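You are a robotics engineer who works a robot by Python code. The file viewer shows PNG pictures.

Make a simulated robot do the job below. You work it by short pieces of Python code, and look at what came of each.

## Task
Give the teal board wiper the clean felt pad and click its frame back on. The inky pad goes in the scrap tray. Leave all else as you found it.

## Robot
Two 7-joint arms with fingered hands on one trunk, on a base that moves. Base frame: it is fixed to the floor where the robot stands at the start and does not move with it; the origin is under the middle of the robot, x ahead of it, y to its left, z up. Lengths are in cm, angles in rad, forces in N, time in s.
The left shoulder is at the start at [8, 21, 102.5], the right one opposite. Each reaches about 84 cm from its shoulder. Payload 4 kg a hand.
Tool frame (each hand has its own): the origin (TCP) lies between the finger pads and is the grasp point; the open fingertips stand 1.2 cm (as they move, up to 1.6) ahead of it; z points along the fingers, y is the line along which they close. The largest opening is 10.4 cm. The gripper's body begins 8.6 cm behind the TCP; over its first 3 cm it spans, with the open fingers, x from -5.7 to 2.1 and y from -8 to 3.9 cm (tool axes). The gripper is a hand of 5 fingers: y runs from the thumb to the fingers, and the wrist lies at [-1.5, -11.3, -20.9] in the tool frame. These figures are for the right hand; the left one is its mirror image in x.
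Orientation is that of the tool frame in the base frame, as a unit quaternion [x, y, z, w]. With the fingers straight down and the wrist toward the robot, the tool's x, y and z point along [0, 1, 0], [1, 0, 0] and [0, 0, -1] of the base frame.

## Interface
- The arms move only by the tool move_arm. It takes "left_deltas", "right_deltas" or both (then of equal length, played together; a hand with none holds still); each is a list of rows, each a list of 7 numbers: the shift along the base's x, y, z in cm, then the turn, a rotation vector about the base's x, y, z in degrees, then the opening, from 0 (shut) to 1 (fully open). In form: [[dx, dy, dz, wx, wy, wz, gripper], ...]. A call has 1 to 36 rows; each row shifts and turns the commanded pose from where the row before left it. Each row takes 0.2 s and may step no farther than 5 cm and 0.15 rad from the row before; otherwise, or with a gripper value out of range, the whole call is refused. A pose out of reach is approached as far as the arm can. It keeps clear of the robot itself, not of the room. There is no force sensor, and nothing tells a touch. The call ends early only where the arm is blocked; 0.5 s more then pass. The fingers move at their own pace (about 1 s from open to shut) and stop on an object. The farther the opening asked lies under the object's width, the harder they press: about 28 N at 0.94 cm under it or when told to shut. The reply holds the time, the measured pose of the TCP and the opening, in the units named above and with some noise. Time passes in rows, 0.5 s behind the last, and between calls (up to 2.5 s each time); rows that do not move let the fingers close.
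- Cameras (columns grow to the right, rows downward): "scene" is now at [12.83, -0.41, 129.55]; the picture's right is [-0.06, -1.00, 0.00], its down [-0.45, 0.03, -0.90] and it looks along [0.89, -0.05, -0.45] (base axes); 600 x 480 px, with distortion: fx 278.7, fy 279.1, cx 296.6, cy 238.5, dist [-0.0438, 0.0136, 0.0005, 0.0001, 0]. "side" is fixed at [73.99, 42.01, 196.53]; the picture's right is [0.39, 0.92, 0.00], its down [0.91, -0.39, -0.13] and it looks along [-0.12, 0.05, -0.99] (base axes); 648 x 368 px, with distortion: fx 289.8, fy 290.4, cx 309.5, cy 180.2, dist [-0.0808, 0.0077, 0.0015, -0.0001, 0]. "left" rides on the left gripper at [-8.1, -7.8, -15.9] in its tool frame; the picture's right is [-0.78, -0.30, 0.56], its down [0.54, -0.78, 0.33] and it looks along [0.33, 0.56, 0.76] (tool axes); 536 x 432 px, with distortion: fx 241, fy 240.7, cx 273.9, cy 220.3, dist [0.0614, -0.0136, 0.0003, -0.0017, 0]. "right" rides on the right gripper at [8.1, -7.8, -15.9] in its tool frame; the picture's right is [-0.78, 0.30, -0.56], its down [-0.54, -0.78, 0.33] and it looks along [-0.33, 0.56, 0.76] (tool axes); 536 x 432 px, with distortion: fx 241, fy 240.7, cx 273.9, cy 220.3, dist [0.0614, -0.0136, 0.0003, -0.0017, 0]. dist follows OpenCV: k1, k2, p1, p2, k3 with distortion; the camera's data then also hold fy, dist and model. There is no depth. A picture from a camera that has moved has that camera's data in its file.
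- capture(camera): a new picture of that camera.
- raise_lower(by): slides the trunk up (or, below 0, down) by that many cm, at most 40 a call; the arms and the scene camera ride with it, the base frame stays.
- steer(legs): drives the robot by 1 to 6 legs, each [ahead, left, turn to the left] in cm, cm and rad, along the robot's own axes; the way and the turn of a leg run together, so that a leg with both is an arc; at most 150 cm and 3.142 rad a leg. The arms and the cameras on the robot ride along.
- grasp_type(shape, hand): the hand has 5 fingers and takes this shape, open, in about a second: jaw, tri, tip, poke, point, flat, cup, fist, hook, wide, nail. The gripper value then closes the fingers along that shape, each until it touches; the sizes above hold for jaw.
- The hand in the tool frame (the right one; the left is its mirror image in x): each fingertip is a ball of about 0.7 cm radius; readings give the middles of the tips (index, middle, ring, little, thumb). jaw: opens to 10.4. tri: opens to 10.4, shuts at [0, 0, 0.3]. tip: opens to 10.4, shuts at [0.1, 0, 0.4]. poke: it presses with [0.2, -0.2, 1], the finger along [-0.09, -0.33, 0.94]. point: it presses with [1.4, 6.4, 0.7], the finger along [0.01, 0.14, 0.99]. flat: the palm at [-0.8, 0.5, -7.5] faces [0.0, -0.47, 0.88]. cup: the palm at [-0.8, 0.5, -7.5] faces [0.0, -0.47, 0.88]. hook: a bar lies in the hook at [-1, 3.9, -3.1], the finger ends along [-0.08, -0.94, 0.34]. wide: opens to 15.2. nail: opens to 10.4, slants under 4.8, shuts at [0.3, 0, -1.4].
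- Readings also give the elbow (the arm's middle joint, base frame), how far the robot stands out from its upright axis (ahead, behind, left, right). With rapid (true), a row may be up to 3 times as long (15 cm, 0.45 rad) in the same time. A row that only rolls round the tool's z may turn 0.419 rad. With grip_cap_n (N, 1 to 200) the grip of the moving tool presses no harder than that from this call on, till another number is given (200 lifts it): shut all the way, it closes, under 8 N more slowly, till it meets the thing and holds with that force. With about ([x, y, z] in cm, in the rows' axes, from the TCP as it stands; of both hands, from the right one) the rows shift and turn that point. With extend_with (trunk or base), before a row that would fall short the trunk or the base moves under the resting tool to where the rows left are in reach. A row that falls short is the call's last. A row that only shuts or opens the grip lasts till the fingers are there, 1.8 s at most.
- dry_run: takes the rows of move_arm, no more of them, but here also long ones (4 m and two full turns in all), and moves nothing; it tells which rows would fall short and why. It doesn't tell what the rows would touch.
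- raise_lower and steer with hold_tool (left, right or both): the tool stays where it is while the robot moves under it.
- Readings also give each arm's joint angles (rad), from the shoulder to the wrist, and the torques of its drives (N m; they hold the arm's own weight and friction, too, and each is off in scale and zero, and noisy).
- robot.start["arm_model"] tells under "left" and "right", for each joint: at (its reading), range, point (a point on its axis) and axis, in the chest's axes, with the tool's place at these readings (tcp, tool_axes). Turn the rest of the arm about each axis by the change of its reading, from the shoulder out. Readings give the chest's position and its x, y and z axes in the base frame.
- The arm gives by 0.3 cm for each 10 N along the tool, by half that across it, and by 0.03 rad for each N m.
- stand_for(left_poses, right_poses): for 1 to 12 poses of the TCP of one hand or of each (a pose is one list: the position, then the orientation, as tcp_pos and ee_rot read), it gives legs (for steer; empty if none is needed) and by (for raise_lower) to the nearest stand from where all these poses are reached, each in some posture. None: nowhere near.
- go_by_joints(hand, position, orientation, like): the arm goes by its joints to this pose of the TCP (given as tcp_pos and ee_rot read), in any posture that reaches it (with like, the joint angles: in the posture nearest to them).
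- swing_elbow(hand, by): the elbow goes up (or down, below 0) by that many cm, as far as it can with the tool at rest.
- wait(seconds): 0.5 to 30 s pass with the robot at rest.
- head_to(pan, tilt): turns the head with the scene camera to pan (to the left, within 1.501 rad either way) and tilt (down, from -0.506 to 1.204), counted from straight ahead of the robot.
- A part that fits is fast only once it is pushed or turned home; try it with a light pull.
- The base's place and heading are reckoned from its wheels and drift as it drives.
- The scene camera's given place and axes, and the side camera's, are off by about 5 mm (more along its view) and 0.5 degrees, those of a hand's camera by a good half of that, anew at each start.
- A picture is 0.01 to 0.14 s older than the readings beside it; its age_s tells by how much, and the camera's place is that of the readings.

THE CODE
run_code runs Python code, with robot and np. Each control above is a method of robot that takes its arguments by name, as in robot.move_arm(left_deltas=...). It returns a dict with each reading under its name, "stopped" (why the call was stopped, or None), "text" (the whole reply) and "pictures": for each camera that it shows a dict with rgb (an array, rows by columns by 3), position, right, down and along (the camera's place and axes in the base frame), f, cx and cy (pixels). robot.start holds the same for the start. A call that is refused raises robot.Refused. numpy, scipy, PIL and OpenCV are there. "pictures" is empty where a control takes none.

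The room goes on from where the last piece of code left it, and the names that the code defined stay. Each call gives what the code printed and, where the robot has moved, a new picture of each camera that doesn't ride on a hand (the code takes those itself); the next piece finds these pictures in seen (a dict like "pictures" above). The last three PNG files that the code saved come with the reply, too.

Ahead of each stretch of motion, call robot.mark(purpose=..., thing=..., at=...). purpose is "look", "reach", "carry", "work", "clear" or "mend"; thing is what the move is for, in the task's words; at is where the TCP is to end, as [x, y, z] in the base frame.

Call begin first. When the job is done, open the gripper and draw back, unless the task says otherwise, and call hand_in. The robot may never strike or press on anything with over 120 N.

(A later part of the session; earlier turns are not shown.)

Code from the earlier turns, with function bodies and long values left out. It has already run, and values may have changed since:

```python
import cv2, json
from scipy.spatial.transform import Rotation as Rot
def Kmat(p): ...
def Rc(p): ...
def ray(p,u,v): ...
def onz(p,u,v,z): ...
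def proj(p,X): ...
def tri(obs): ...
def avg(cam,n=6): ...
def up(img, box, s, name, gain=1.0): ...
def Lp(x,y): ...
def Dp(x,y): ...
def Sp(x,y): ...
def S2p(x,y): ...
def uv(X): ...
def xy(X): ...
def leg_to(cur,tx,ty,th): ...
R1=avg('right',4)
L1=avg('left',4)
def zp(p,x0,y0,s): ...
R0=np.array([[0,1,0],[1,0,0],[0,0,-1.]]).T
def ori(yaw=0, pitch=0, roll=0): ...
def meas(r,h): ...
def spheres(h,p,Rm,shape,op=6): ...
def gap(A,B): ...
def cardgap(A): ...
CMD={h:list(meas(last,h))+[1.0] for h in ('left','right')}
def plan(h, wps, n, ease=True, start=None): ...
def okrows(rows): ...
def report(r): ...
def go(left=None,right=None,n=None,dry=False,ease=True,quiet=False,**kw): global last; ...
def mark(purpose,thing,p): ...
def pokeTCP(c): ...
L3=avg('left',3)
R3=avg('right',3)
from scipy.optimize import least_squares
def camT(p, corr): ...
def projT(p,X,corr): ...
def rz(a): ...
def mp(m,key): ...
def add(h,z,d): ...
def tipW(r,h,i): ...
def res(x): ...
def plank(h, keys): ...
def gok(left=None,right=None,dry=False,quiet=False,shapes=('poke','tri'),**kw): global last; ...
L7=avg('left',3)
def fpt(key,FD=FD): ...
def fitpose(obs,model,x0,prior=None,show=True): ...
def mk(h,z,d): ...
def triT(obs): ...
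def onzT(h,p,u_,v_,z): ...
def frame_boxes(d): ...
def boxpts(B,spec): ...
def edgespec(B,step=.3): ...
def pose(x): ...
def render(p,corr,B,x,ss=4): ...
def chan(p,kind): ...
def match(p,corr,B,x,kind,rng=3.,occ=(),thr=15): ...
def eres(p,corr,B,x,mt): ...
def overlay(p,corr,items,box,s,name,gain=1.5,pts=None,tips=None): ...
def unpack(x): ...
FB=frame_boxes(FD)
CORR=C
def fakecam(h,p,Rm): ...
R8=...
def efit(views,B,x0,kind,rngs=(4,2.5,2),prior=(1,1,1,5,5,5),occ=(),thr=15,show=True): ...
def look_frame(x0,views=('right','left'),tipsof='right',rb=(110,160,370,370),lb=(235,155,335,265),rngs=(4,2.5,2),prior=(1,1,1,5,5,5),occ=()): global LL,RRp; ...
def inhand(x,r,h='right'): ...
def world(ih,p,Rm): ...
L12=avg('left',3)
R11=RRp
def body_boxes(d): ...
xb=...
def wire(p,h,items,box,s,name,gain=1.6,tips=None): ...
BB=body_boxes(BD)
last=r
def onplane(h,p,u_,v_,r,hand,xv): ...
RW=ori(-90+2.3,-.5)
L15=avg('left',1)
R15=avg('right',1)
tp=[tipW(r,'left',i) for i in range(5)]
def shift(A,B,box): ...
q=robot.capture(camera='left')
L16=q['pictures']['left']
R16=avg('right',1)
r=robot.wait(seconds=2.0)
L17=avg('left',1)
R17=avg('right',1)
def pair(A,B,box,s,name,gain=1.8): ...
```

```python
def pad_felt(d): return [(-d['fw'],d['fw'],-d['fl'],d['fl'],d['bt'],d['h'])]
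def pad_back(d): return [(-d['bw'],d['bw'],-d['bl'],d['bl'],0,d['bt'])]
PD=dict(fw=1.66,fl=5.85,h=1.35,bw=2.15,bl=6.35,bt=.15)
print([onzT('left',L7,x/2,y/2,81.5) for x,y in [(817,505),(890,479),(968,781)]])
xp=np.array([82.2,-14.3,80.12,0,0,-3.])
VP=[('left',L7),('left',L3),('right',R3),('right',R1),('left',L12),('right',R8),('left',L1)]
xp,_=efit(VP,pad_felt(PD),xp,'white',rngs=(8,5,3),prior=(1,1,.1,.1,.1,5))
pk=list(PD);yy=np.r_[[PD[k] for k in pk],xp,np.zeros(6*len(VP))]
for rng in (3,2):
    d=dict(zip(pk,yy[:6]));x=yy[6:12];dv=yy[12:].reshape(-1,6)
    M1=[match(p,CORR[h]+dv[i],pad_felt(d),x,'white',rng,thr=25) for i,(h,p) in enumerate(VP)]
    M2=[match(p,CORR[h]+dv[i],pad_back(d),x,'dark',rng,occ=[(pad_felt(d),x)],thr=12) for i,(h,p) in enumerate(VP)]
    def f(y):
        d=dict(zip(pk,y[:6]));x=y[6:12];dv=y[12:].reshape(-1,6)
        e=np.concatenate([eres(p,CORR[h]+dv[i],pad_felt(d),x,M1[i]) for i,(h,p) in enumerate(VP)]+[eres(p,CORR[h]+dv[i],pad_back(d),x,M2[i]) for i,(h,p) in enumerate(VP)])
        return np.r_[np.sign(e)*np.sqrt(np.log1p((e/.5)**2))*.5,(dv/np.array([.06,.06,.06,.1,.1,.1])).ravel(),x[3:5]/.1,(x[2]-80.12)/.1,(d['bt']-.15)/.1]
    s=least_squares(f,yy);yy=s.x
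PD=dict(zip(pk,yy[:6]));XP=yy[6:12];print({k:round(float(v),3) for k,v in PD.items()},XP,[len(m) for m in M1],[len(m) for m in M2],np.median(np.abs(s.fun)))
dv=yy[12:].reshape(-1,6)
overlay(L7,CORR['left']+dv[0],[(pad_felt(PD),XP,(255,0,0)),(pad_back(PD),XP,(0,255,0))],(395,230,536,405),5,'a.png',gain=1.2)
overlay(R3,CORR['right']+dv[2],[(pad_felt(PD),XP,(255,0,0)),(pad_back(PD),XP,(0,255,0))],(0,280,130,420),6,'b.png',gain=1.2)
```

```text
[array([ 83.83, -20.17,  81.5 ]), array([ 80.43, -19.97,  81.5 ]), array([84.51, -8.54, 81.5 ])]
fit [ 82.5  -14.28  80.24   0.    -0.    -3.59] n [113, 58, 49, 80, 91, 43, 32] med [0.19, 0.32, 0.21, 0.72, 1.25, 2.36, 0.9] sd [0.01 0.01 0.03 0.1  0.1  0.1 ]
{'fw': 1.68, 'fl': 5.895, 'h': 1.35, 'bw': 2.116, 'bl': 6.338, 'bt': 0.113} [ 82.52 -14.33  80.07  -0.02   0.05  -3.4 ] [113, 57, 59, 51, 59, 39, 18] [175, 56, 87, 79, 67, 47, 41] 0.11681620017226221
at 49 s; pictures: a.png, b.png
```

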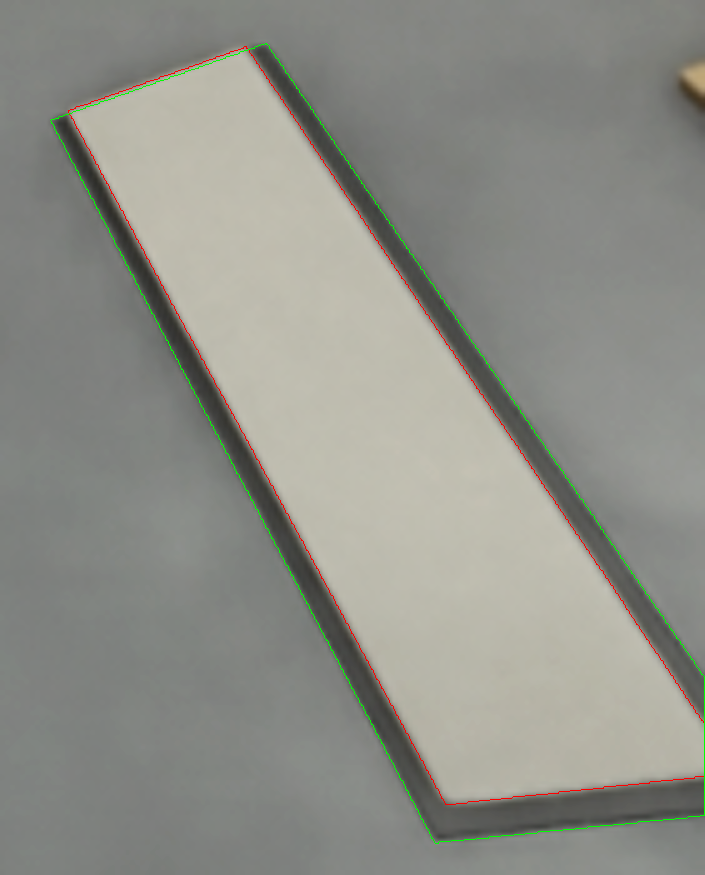

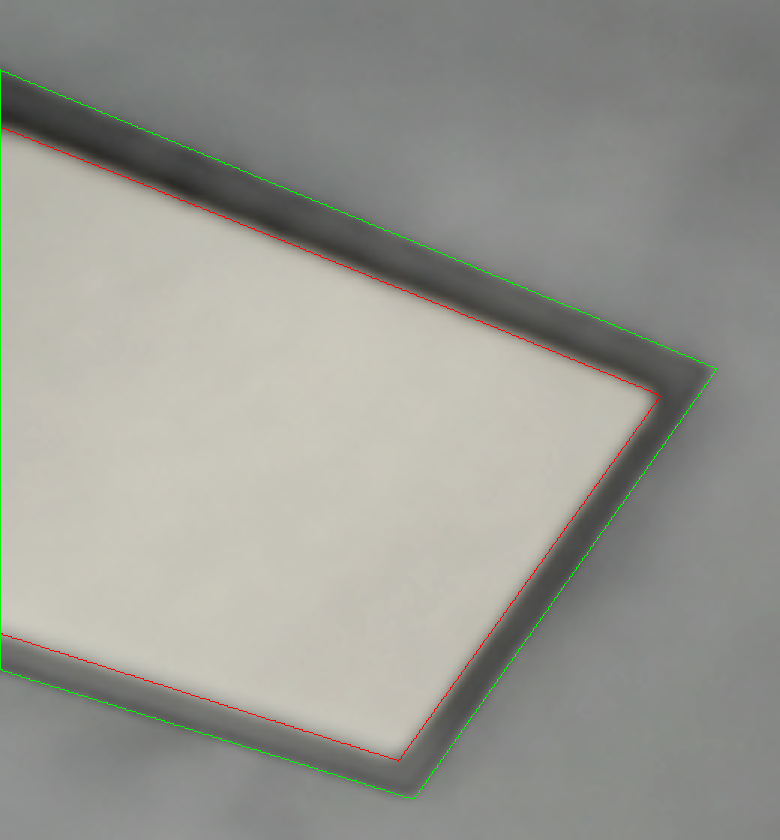

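```python
RC=ori(-3.4)
kl=[(4,[91.8,-22,87.5],ori(-86,-.5),.7),(10,[83.5,-6,88],ori(-58,0),.7),(16,[80,12,87],ori(-20,0),.7),(20,[79.5,17,85],ori(0,0),.7)]
kr=[(7,[85,-41,89],ori(0),.5),(15,[83,-20,87.5],ori(-2.5),.5),(20,[82.65,-14.3,84.],RC,.5)]
pl=gok(left=kl,right=kr,dry=True,shapes=('wide','tri'))
mark("carry","inky pad",[79.5,17,85])
r=gok(left=kl,right=kr)
L18=avg('left',1);R18=avg('right',3)
print(shift(L17,L18,(265,220,285,255)))
up(L18['rgb'],(200,130,410,400),4,'a.png',1.6)
def padfit(p,x0,prior=(1,1,.15,.3,.3,5),rngs=(5,3,2),h='right',show=True):
    x=np.array(x0,float)
    for rng in rngs:
        m1=match(p,CORR[h],pad_felt(PD),x,'white',rng,thr=35);m2=match(p,CORR[h],pad_back(PD),x,'dark',rng,occ=[(pad_felt(PD),x)],thr=12)
        def f(y):
            e=np.r_[eres(p,CORR[h],pad_felt(PD),y,m1),eres(p,CORR[h],pad_back(PD),y,m2)]
            return np.r_[np.sign(e)*np.sqrt(np.log1p((e/.5)**2))*.5,(y-np.array(x0))/np.array(prior)]
        s=least_squares(f,x);x=s.x
    if show: print('pad',x,len(m1),len(m2),np.median(np.abs(s.fun)).round(2),np.sqrt(np.diag(np.linalg.inv(s.jac.T@s.jac))))
    return x
x18=padfit(R18,XP)
overlay(R18,CORR['right'],[(pad_felt(PD),x18,(255,0,0)),(pad_back(PD),x18,(0,255,0))],(110,60,400,380),3,'b.png',gain=1.2,tips=[tipW(r,'right',i) for i in (0,1,4)])
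```

```text
every row is in reach
[(8.42, 7.48), (8.37, 7.7), (8.39, 8.08), (8.5, 8.49), (8.75, 8.76), (9.73, 9.01), (11.81, 9.74), (14.76, 8.7), (17.47, 8.85), (18.02, 7.98), (17.88, 7.0), (16.45, 7.25), (14.99, 5.13), (13.65, 4.89), (12.58, 4.92), (11.96, 4.92), (11.33, 4.86), (10.37, 4.7), (9.41, 4.47), (8.62, 4.28), (8.13, 4.19)]
left pos [79.58 16.98 84.94] err [ 0.08 -0.02 -0.06] rot err [-0.12 -0.23 -0.31] w 10.79 elbow [41.09 13.38 93.08]
   tips [[-0.54, 6.22, 0.08], [1.14, 6.4, 0.16], [2.69, 5.76, -0.02], [4.33, 5.53, -1.83], [0.04, -6.57, -0.18]] 
   q [1.468, 0.454, -1.114, 1.778, 0.581, -1.318, -0.218] tau [-1.24, 7.33, 3.17, 5.66, 0.31, 0.85, 0.06]
right pos [ 82.44 -14.37  84.02] err [-0.21 -0.07  0.02] rot err [ 0.06 -0.1   0.23] w 5.15 elbow [ 43.84 -24.17  95.71]
   tips [[0.91, 3.33, 0.37], [-0.98, 3.5, 0.33], [-2.43, -0.69, -5.62], [-3.64, -0.79, -6.17], [-0.1, -3.42, 0.27]] 
   q [-1.365, 0.649, 0.977, 1.464, -0.796, -1.225, 0.412] tau [-0.06, 9.15, -2.74, 5.35, -0.24, 0.65, 0.02]
t 53.8 stopped None chest [ 33.91 -20.16 120.27]
(array([-0.53, -2.91]), 0.922)
pad [ 82.54 -14.41  80.07  -0.04   0.06  -3.34] 42 56 0.08 [0.04 0.02 0.08 0.29 0.3  0.29]
at 54 s; pictures: scene, side, a.png, b.png
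```

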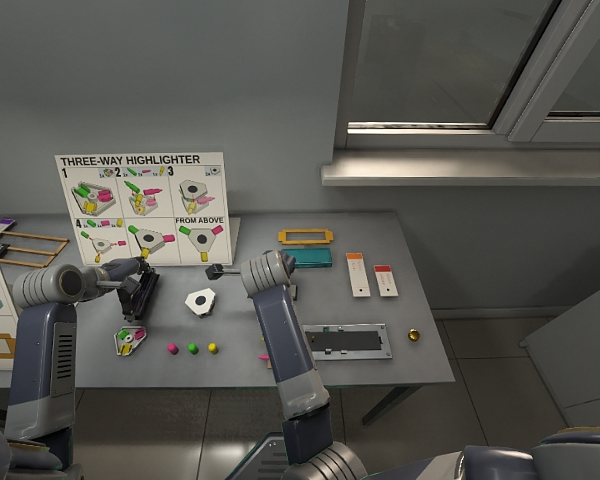

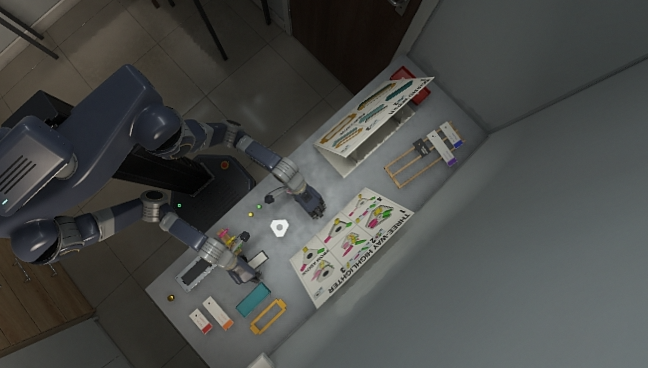

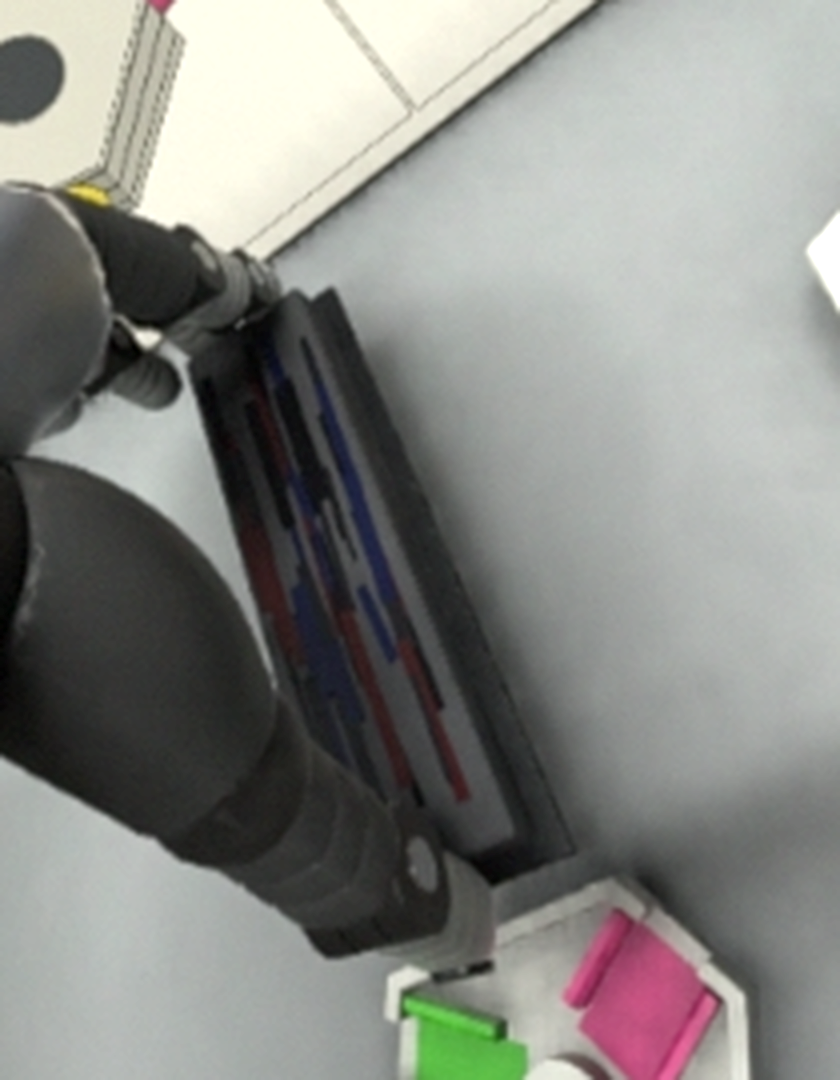

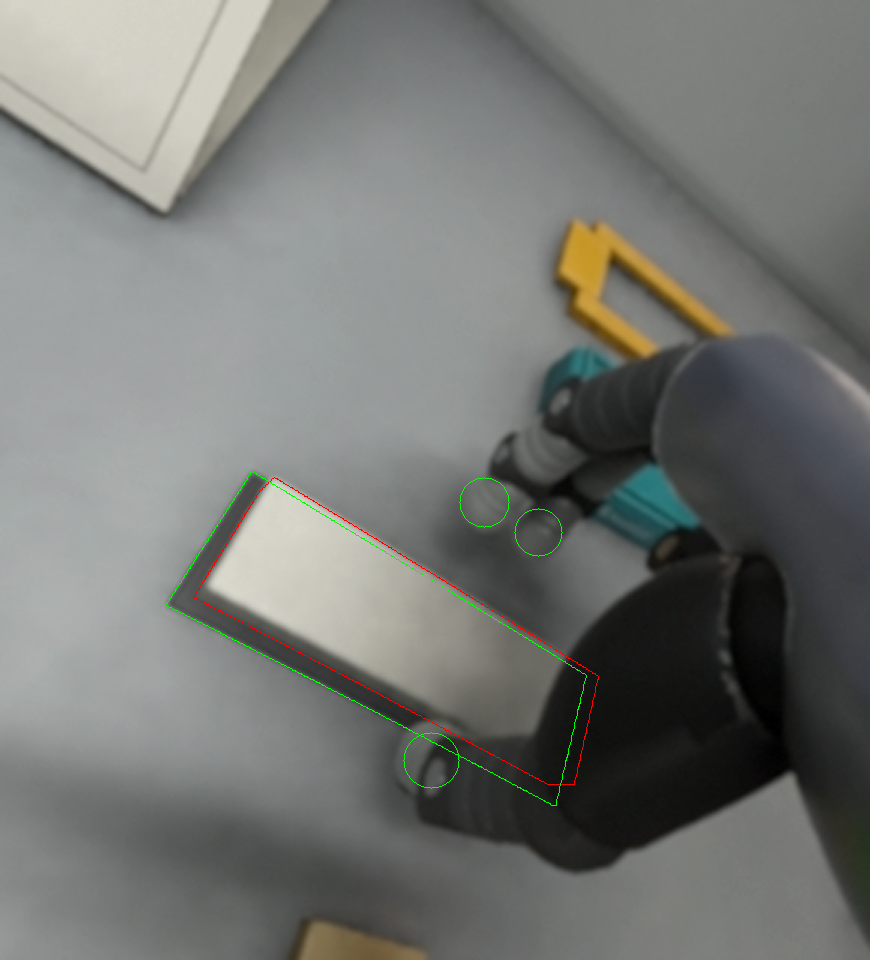

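```python
mark("reach","clean felt pad",[82.55,-14.4,81.45])
r=gok(right=[(4,[82.75,-14.35,81.43],RC,.47),(5,[82.75,-14.35,81.43],RC,0.),(6,[82.75,-14.35,81.43],RC,0.)],grip_cap_n=6)
R19=avg('right',2);x19=padfit(R19,x18);IHP=inhand(x19,r);print(IHP[0],Rot.from_matrix(R0@IHP[1]).as_rotvec(degrees=True))
overlay(R19,CORR['right'],[(pad_felt(PD),x19,(255,0,0)),(pad_back(PD),x19,(0,255,0))],(130,160,370,380),4,'b.png',gain=1.2,tips=[tipW(r,'right',i) for i in (0,1,4)])
```

```text
left pos [79.58 16.98 84.94] err [ 0.08 -0.02 -0.06] rot err [-0.12 -0.23 -0.31] w 10.79 elbow [41.09 13.38 93.08]
   tips [[-0.57, 6.41, 0.13], [1.14, 6.4, 0.16], [2.69, 5.76, -0.02], [4.33, 5.53, -1.83], [0.04, -6.57, -0.18]] 
   q [1.468, 0.454, -1.114, 1.778, 0.581, -1.318, -0.218] tau [-1.31, 6.91, 2.99, 5.84, 0.3, 0.79, 0.09]
right pos [ 82.66 -14.39  81.47] err [-0.09 -0.04  0.04] rot err [0.   0.   0.23] w 2.89 elbow [ 43.41 -24.63  95.18]
   tips [[0.92, 1.93, 0.35], [-0.92, 1.91, 0.46], [-2.35, -0.68, -6.12], [-3.64, -0.68, -6.69], [-0.09, -2.54, 0.29]] 
   q [-1.361, 0.614, 0.984, 1.412, -0.782, -1.166, 0.456] tau [-0.2, 9.37, -2.86, 5.49, -0.33, 0.74, 0.05]
t 56.6 stopped None chest [ 33.91 -20.16 120.27]
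pad [ 82.42 -14.31  80.12  -0.05   0.05  -1.96] 29 50 0.1 [0.04 0.02 0.08 0.29 0.3  0.33]
[ 0.07 -0.24  1.35] [-0.05  0.05  1.21]
at 57 s; pictures: scene, side, b.png
```

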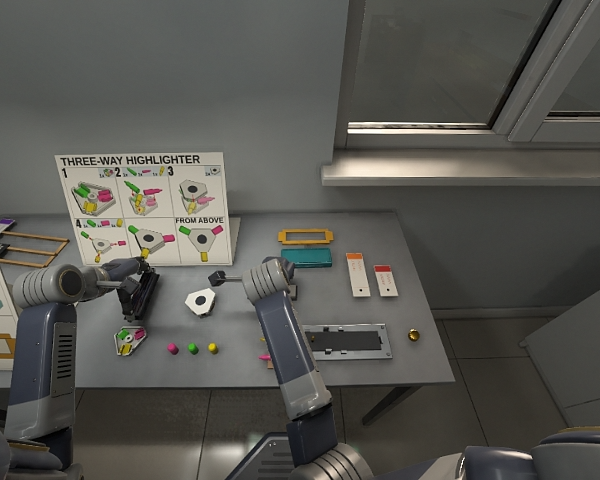

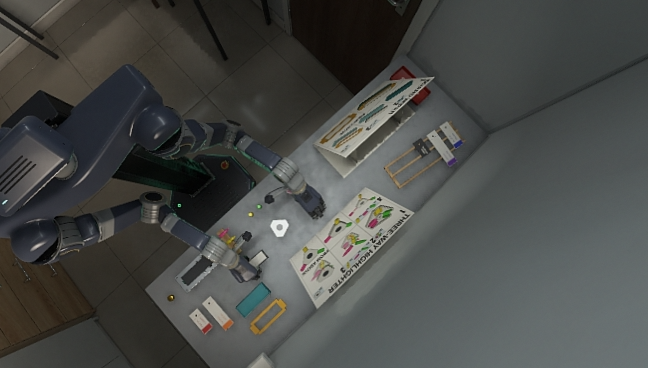

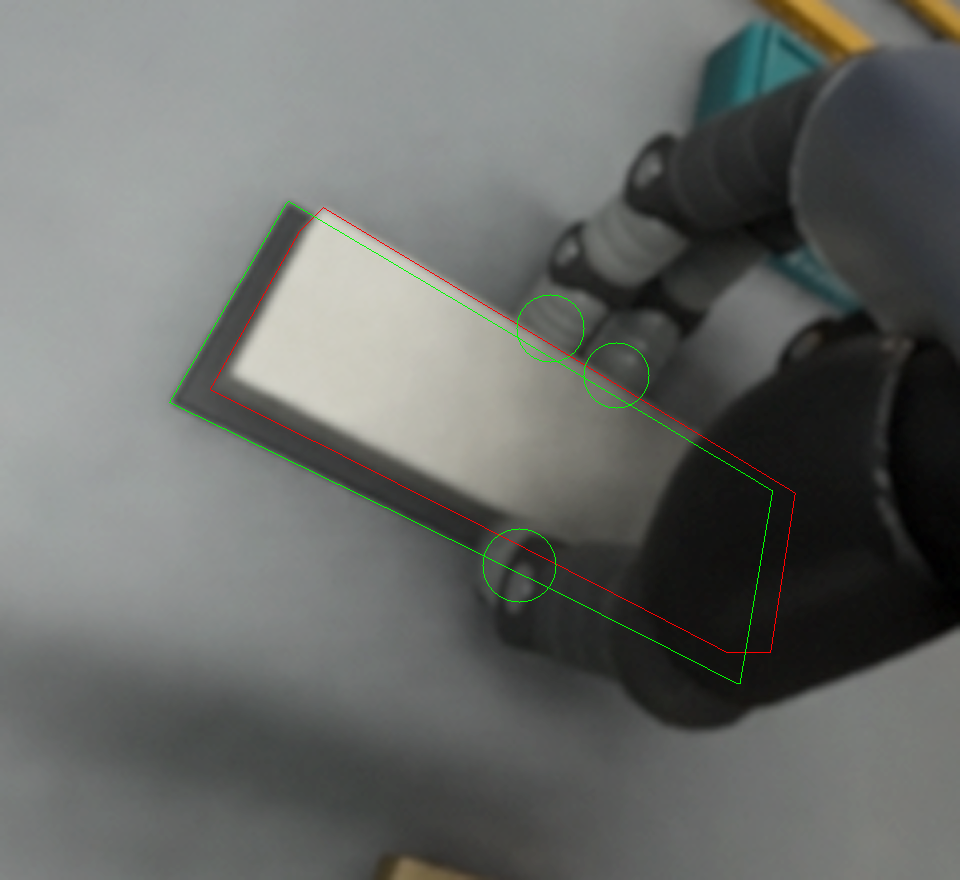

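```python
def tcp_for(ih,x):
    c,Ro=pose(x);Rm=Ro@ih[1].T;return c-Rm@ih[0],Rm
XB=xb.copy()
pT,RT=tcp_for(IHP,[92.75,-23.3,83.9,0,0,2.2]);print(pT)
mark("carry","clean felt pad",[pT[0],pT[1],83.6])
r=gok(right=[(3,[83.2,-14.8,84.6],RC,0.),(7,[90,-21,86],ori(-.5),0.),(10,pT+[.2,0,0],RT,0.)])
R20=avg('right',3);x20=padfit(R20,world(IHP,*meas(r,'right')),prior=(.3,.3,.15,1,1,3));ih=inhand(x20,r);print(ih[0],Rot.from_matrix(R0@ih[1]).as_rotvec(degrees=True))
xb20,MT=efit([('right',R20)],BB,XB,'teal',rngs=(4,3,2),prior=(1,1,.03,.1,.1,5),thr=8,occ=[(pad_felt(PD)+pad_back(PD),x20)])
overlay(R20,CORR['right'],[(pad_felt(PD),x20,(255,0,0)),(pad_back(PD),x20,(0,255,0)),(BB,xb20,(255,255,0))],(130,160,370,380),5,'b.png',gain=1.2,pts=MT[0][:,4:6])
```

```text
[ 92.99 -23.37  85.25]
left pos [79.58 16.98 84.95] err [ 0.08 -0.02 -0.05] rot err [-0.12 -0.23 -0.31] w 10.79 elbow [41.09 13.38 93.08]
   tips [[-0.6, 6.34, 0.02], [1.14, 6.4, 0.16], [2.69, 5.76, -0.02], [4.33, 5.53, -1.83], [0.04, -6.57, -0.18]] 
   q [1.471, 0.452, -1.114, 1.778, 0.581, -1.318, -0.22] tau [-1.11, 6.91, 3.16, 5.63, 0.31, 0.87, 0.02]
right pos [ 93.17 -23.4   85.28] err [-0.02 -0.03  0.03] rot err [0.1  0.02 0.1 ] w 2.63 elbow [ 52.25 -23.86  98.43]
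   tips [[0.9, 1.98, 0.4], [-0.8, 2.01, 0.38], [-2.53, -0.57, -6.45], [-3.72, -0.48, -7.02], [-0.03, -2.57, 0.35]] 
   q [-0.932, 0.789, 0.956, 1.306, -0.614, -1.136, -0.028] tau [0.36, 11.75, -3.19, 5.23, -0.09, 0.69, 0.05]
t 59.1 stopped None chest [ 33.94 -20.15 120.43]
pad [ 92.73 -23.41  84.12   0.73  -0.23   2.44] 35 23 0.29 [0.07 0.03 0.11 0.86 0.95 0.56]
[-0.01 -0.44  1.16] [ 0.57 -0.2   1.35]
fit [ 92.78 -23.12  82.36   0.02  -0.01   1.8 ] n [53] med [0.16] sd [0.02 0.02 0.03 0.1  0.1  0.25]
at 59 s; pictures: scene, side, b.png
```

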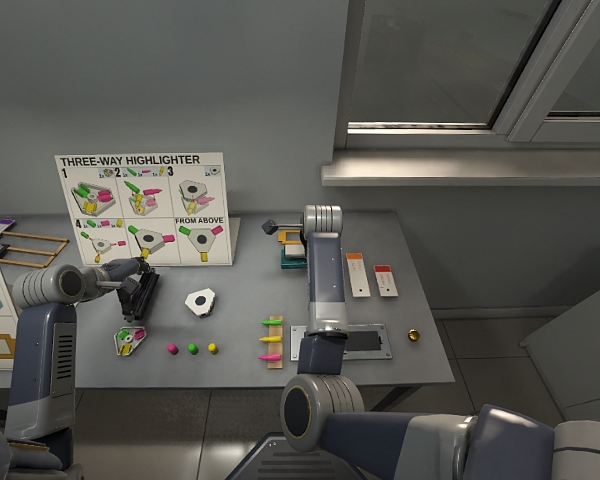

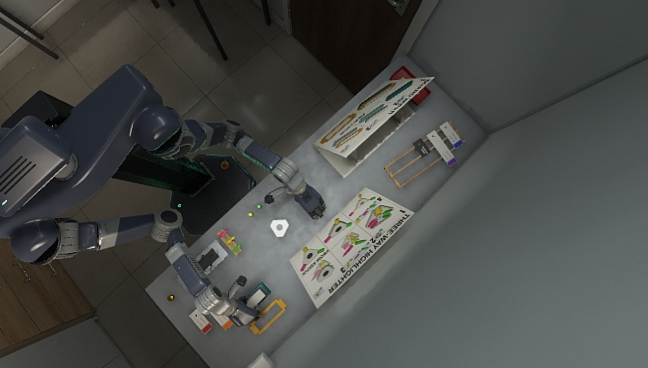

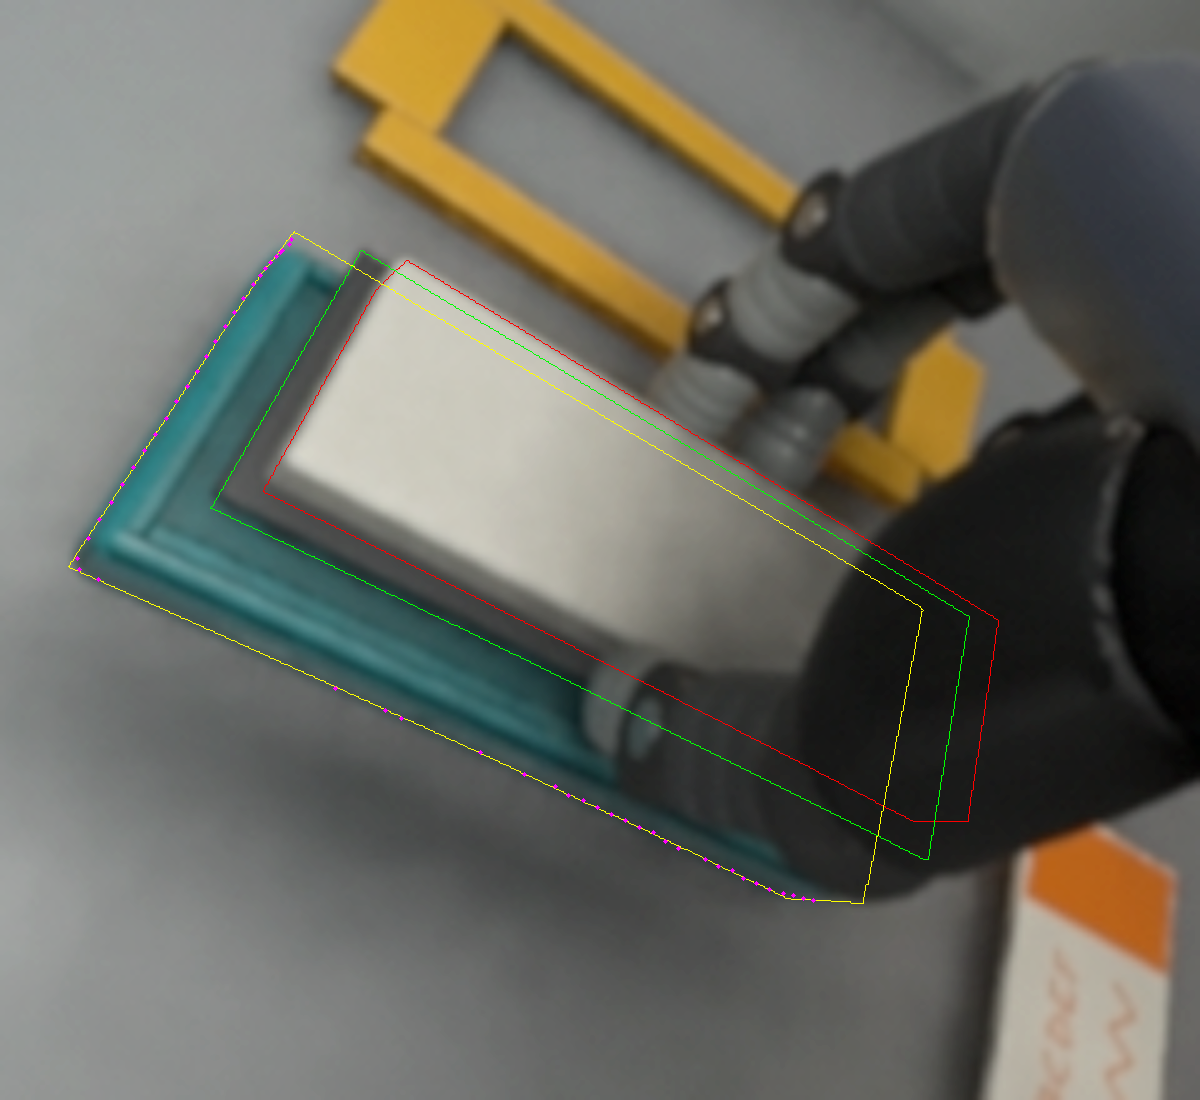

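```python
_chan=chan
def chan(p,kind):
    if kind=='noteal': return -_chan(p,'teal')
    return _chan(p,kind)
def pad_top(d): return [(-d['fw'],d['fw'],-d['fl'],d['fl'],d['h']-.12,d['h']-.03)]
def padfit2(p,x0,prior=(.3,.3,.15,1.5,3,3),rngs=(4,2.5,2),h='right',kb='noteal'):
    x=np.array(x0,float)
    for rng in rngs:
        m1=match(p,CORR[h],pad_top(PD),x,'white',rng,thr=25);m2=match(p,CORR[h],pad_back(PD),x,kb,rng,occ=[(pad_felt(PD),x)],thr=7 if kb=='noteal' else 12)
        def f(y):
            e=np.r_[eres(p,CORR[h],pad_top(PD),y,m1),eres(p,CORR[h],pad_back(PD),y,m2)]
            return np.r_[np.sign(e)*np.sqrt(np.log1p((e/.5)**2))*.5,(y-np.array(x0))/np.array(prior)]
        s=least_squares(f,x);x=s.x
    print('pad',x,len(m1),len(m2),np.median(np.abs(s.fun)).round(2),np.sqrt(np.diag(np.linalg.inv(s.jac.T@s.jac))))
    return x,np.r_[m1,m2]
r20=last
xa,_=padfit2(R19,x19,prior=(.3,.3,.03,.1,.1,3),kb='dark')
x20,mm=padfit2(R20,world(IHP,*meas(r20,'right')));ih=inhand(x20,r20);print(ih[0],Rot.from_matrix(R0@ih[1]).as_rotvec(degrees=True))
overlay(R20,CORR['right'],[(pad_top(PD),x20,(255,0,0)),(pad_back(PD),x20,(0,255,0))],(135,195,285,325),8,'a.png',gain=1.4,pts=mm[:,4:6])
wire(R20,'right',[((-2.12,2.12,-6.34,6.34),(-.1,),xb20,(255,0,0)),(BB[1],(.3,),xb20,(255,255,0))],(135,195,285,325),8,'b.png',gain=2)
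xb11,_=efit([('right',R11)],BB,XB,'teal',rngs=(4,3,2),prior=(1,1,.03,.1,.1,5),thr=8)
wire(R11,'right',[((-2.12,2.12,-6.34,6.34),(-.1,),xb11,(255,0,0)),(BB[1],(.3,),xb11,(255,255,0)),(pad_felt(PD)[0],(1.25,),xb11,(0,255,0))],(65,260,330,432),5,'c.png',gain=2)
```

```text
pad [ 82.44 -14.29  80.12  -0.06   0.05  -1.79] 68 51 0.13 [0.02 0.01 0.03 0.1  0.1  0.25]
pad [ 92.82 -23.37  83.99  -1.29   0.03   1.46] 73 46 0.23 [0.05 0.02 0.09 0.7  0.93 0.36]
[ 0.02 -0.35  1.29] [-1.45  0.07  0.37]
fit [ 92.74 -23.33  82.35   0.03  -0.01   2.01] n [74] med [0.14] sd [0.01 0.01 0.03 0.1  0.1  0.13]
at 59 s; pictures: a.png, b.png, c.png
```

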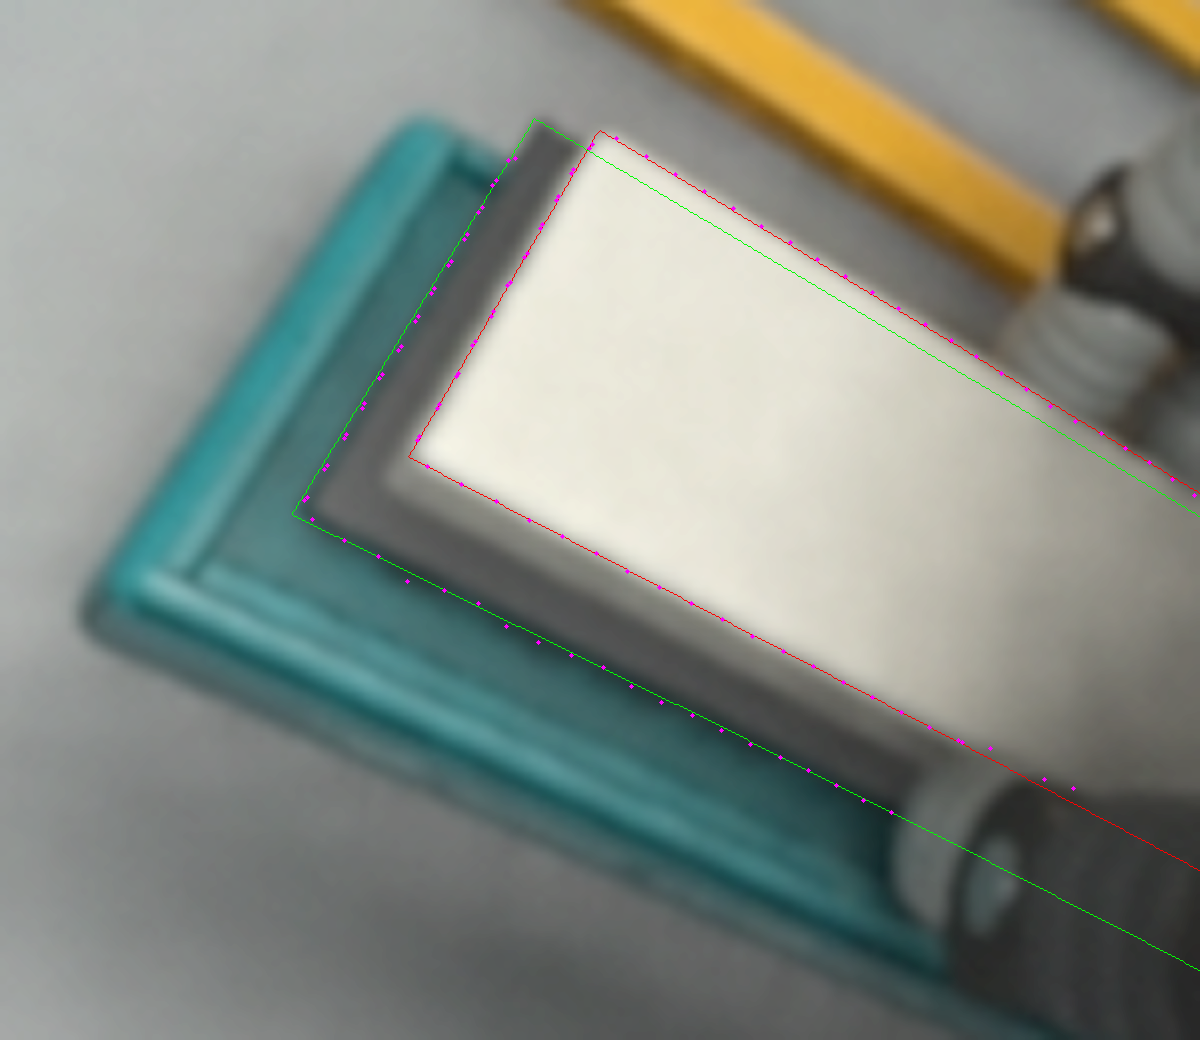

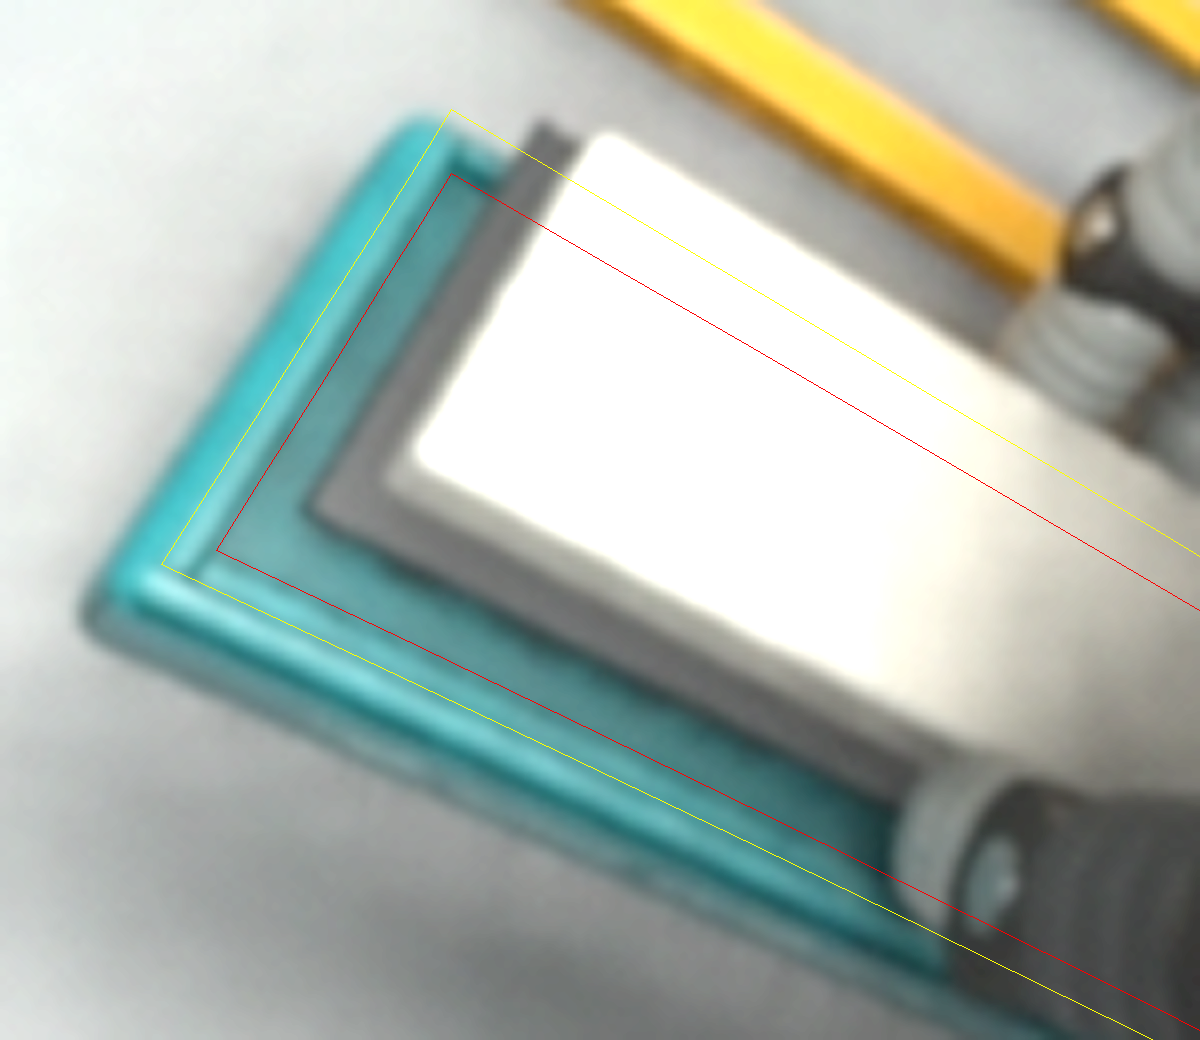

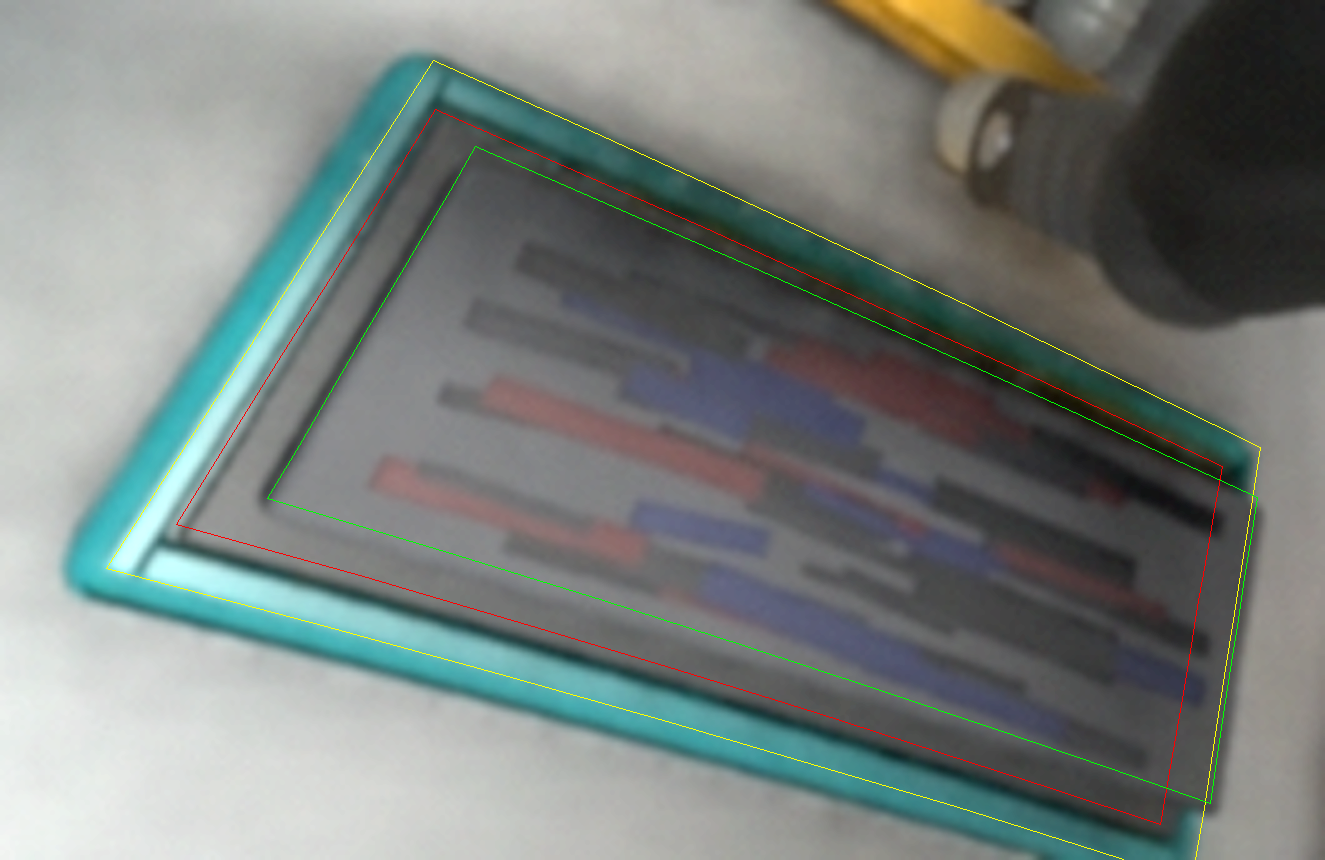

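```python
P2=CMD['right'][0]+[-.1,.2,0];RT=CMD['right'][1]
r=gok(right=[(2,P2-[0,0,.9],RT,0.),(5,P2-[0,0,1.7],RT,0.)])
R21=avg('right',3);x21,mm=padfit2(R21,world(ih,*meas(r,'right')))
xb21,MT=efit([('right',R21)],BB,xb20,'teal',rngs=(4,3,2),prior=(1,1,.03,.1,.1,5),thr=8,occ=[(pad_felt(PD)+pad_back(PD),x21)])
up(R21['rgb'],(125,185,305,345),7,'a.png',1.6)
```

```text
left pos [79.56 16.99 84.96] err [ 0.06 -0.01 -0.04] rot err [-0.12 -0.23 -0.31] w 10.72 elbow [41.09 13.38 93.08]
   tips [[-0.6, 6.34, 0.02], [1.14, 6.4, 0.16], [2.69, 5.76, -0.02], [4.33, 5.53, -1.83], [0.04, -6.57, -0.18]] 
   q [1.47, 0.452, -1.114, 1.778, 0.581, -1.318, -0.22] tau [-1.47, 6.62, 2.87, 6.11, 0.24, 0.76, 0.09]
right pos [ 92.96 -23.24  83.8 ] err [-0.13 -0.08  0.25] rot err [ 0.01 -0.05  0.1 ] w 2.62 elbow [ 52.02 -24.59  98.07]
   tips [[0.9, 1.98, 0.4], [-0.8, 2.01, 0.38], [-2.53, -0.57, -6.45], [-3.72, -0.48, -7.02], [-0.03, -2.57, 0.35]] 
   q [-0.935, 0.761, 0.96, 1.281, -0.604, -1.094, -0.005] tau [0.43, 10.32, -2.35, 4.5, -0.05, 0.52, -0.04]
t 60.4 stopped None chest [ 33.85 -20.19 120.48]
pad [ 92.73 -23.08  82.47   0.28   0.48   1.8 ] 68 49 0.12 [0.05 0.02 0.08 0.64 0.85 0.34]
fit [ 92.8  -23.1   82.36   0.02  -0.01   1.77] n [59] med [0.2] sd [0.02 0.02 0.03 0.1  0.1  0.32]
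at 60 s; pictures: scene, side, a.png
```

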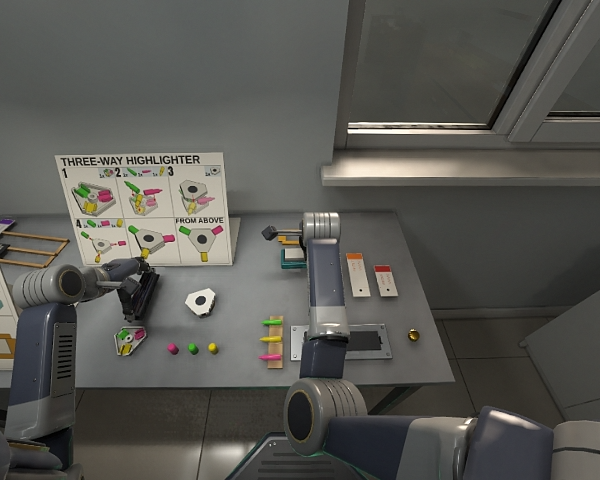

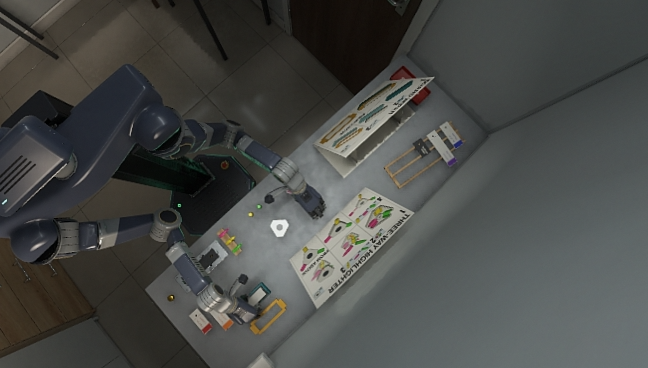

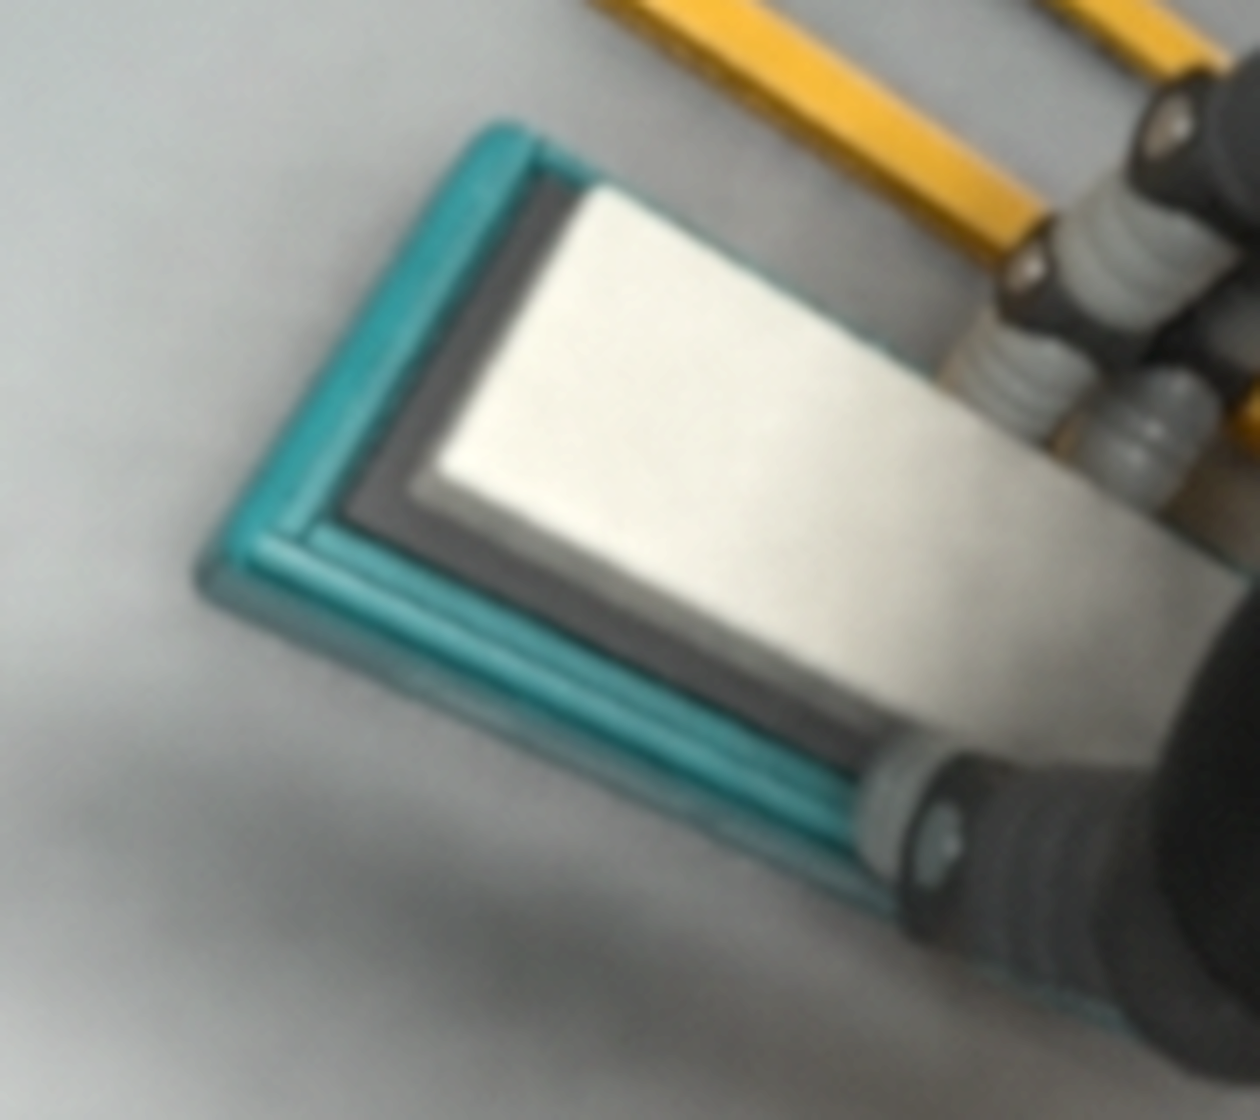

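```python
P3=CMD['right'][0]+[0,0,.25]
mark("clear","clean felt pad",P3+[0,0,2.5])
r=gok(right=[(1,P3,RT,.36),(2,P3,RT,.44),(3,P3+[0,0,.4],RT,.48),(5,P3+[1.2,0,2.4],RT,.56)],quiet=True)
mark("reach","teal board wiper's frame",[101.4,-23.2,81.2])
r=gok(right=[(4,[100.5,-23.2,86],ori(1.3),.68),(7,[101.55,-23.2,83.8],ori(1.2),.68)])
R22=avg('right',3);r22=r
x22,_=efit([('right',R22)],FB,[101.4,-23.2,80.9,0,0,1.2],'yellow',rngs=(6,3,2),prior=(1,1,.1,.2,.2,5))
xb22,MT=efit([('right',R22)],BB,xb21,'teal',rngs=(4,3,2),prior=(1,1,.03,.1,.1,5),thr=8,occ=[(pad_felt(PD)+pad_back(PD),x21)])
xp22,mm=padfit2(R22,[92.73,-23.15,82.25,0,0,1.8])
up(R22['rgb'],(30,150,380,432),3,'a.png',1.4)
```

```text
left pos [79.55 16.98 84.97] err [ 0.05 -0.02 -0.03] rot err [-0.12 -0.23 -0.31] w 10.74 elbow [40.98 13.15 92.98]
   tips [[-0.57, 6.36, 0.08], [1.08, 6.42, 0.17], [2.69, 5.76, -0.02], [4.33, 5.53, -1.83], [0.04, -6.57, -0.18]] 
   q [1.471, 0.454, -1.114, 1.784, 0.583, -1.323, -0.218] tau [-1.39, 6.84, 3.14, 5.62, 0.3, 0.86, 0.01]
right pos [101.43 -23.28  83.79] err [-0.12 -0.08 -0.01] rot err [ 0.16 -0.03 -0.11] w 7.02 elbow [ 59.84 -25.05 102.65]
   tips [[0.88, 4.19, 0.42], [-0.86, 4.23, 0.39], [-2.5, -0.79, -5.6], [-3.58, -0.83, -6.21], [0.0, -4.3, 0.35]] 
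   q [-0.661, 0.983, 0.88, 0.843, -0.714, -0.949, 0.035] tau [-0.68, 14.42, -2.55, 5.21, 0.05, 0.84, -0.01]
t 64.4 stopped None chest [ 34.08 -20.15 120.29]
fit [101.35 -23.12  80.83  -0.03  -0.01   0.82] n [201] med [0.27] sd [0.03 0.01 0.06 0.19 0.2  0.18]
fit [ 92.63 -23.08  82.36   0.02  -0.     1.87] n [67] med [0.23] sd [0.01 0.01 0.03 0.1  0.1  0.14]
pad [ 92.75 -22.97  82.33   3.8   -2.95   2.03] 94 108 0.23 [0.01 0.02 0.15 0.78 0.51 0.08]
at 64 s; pictures: scene, side, a.png
```

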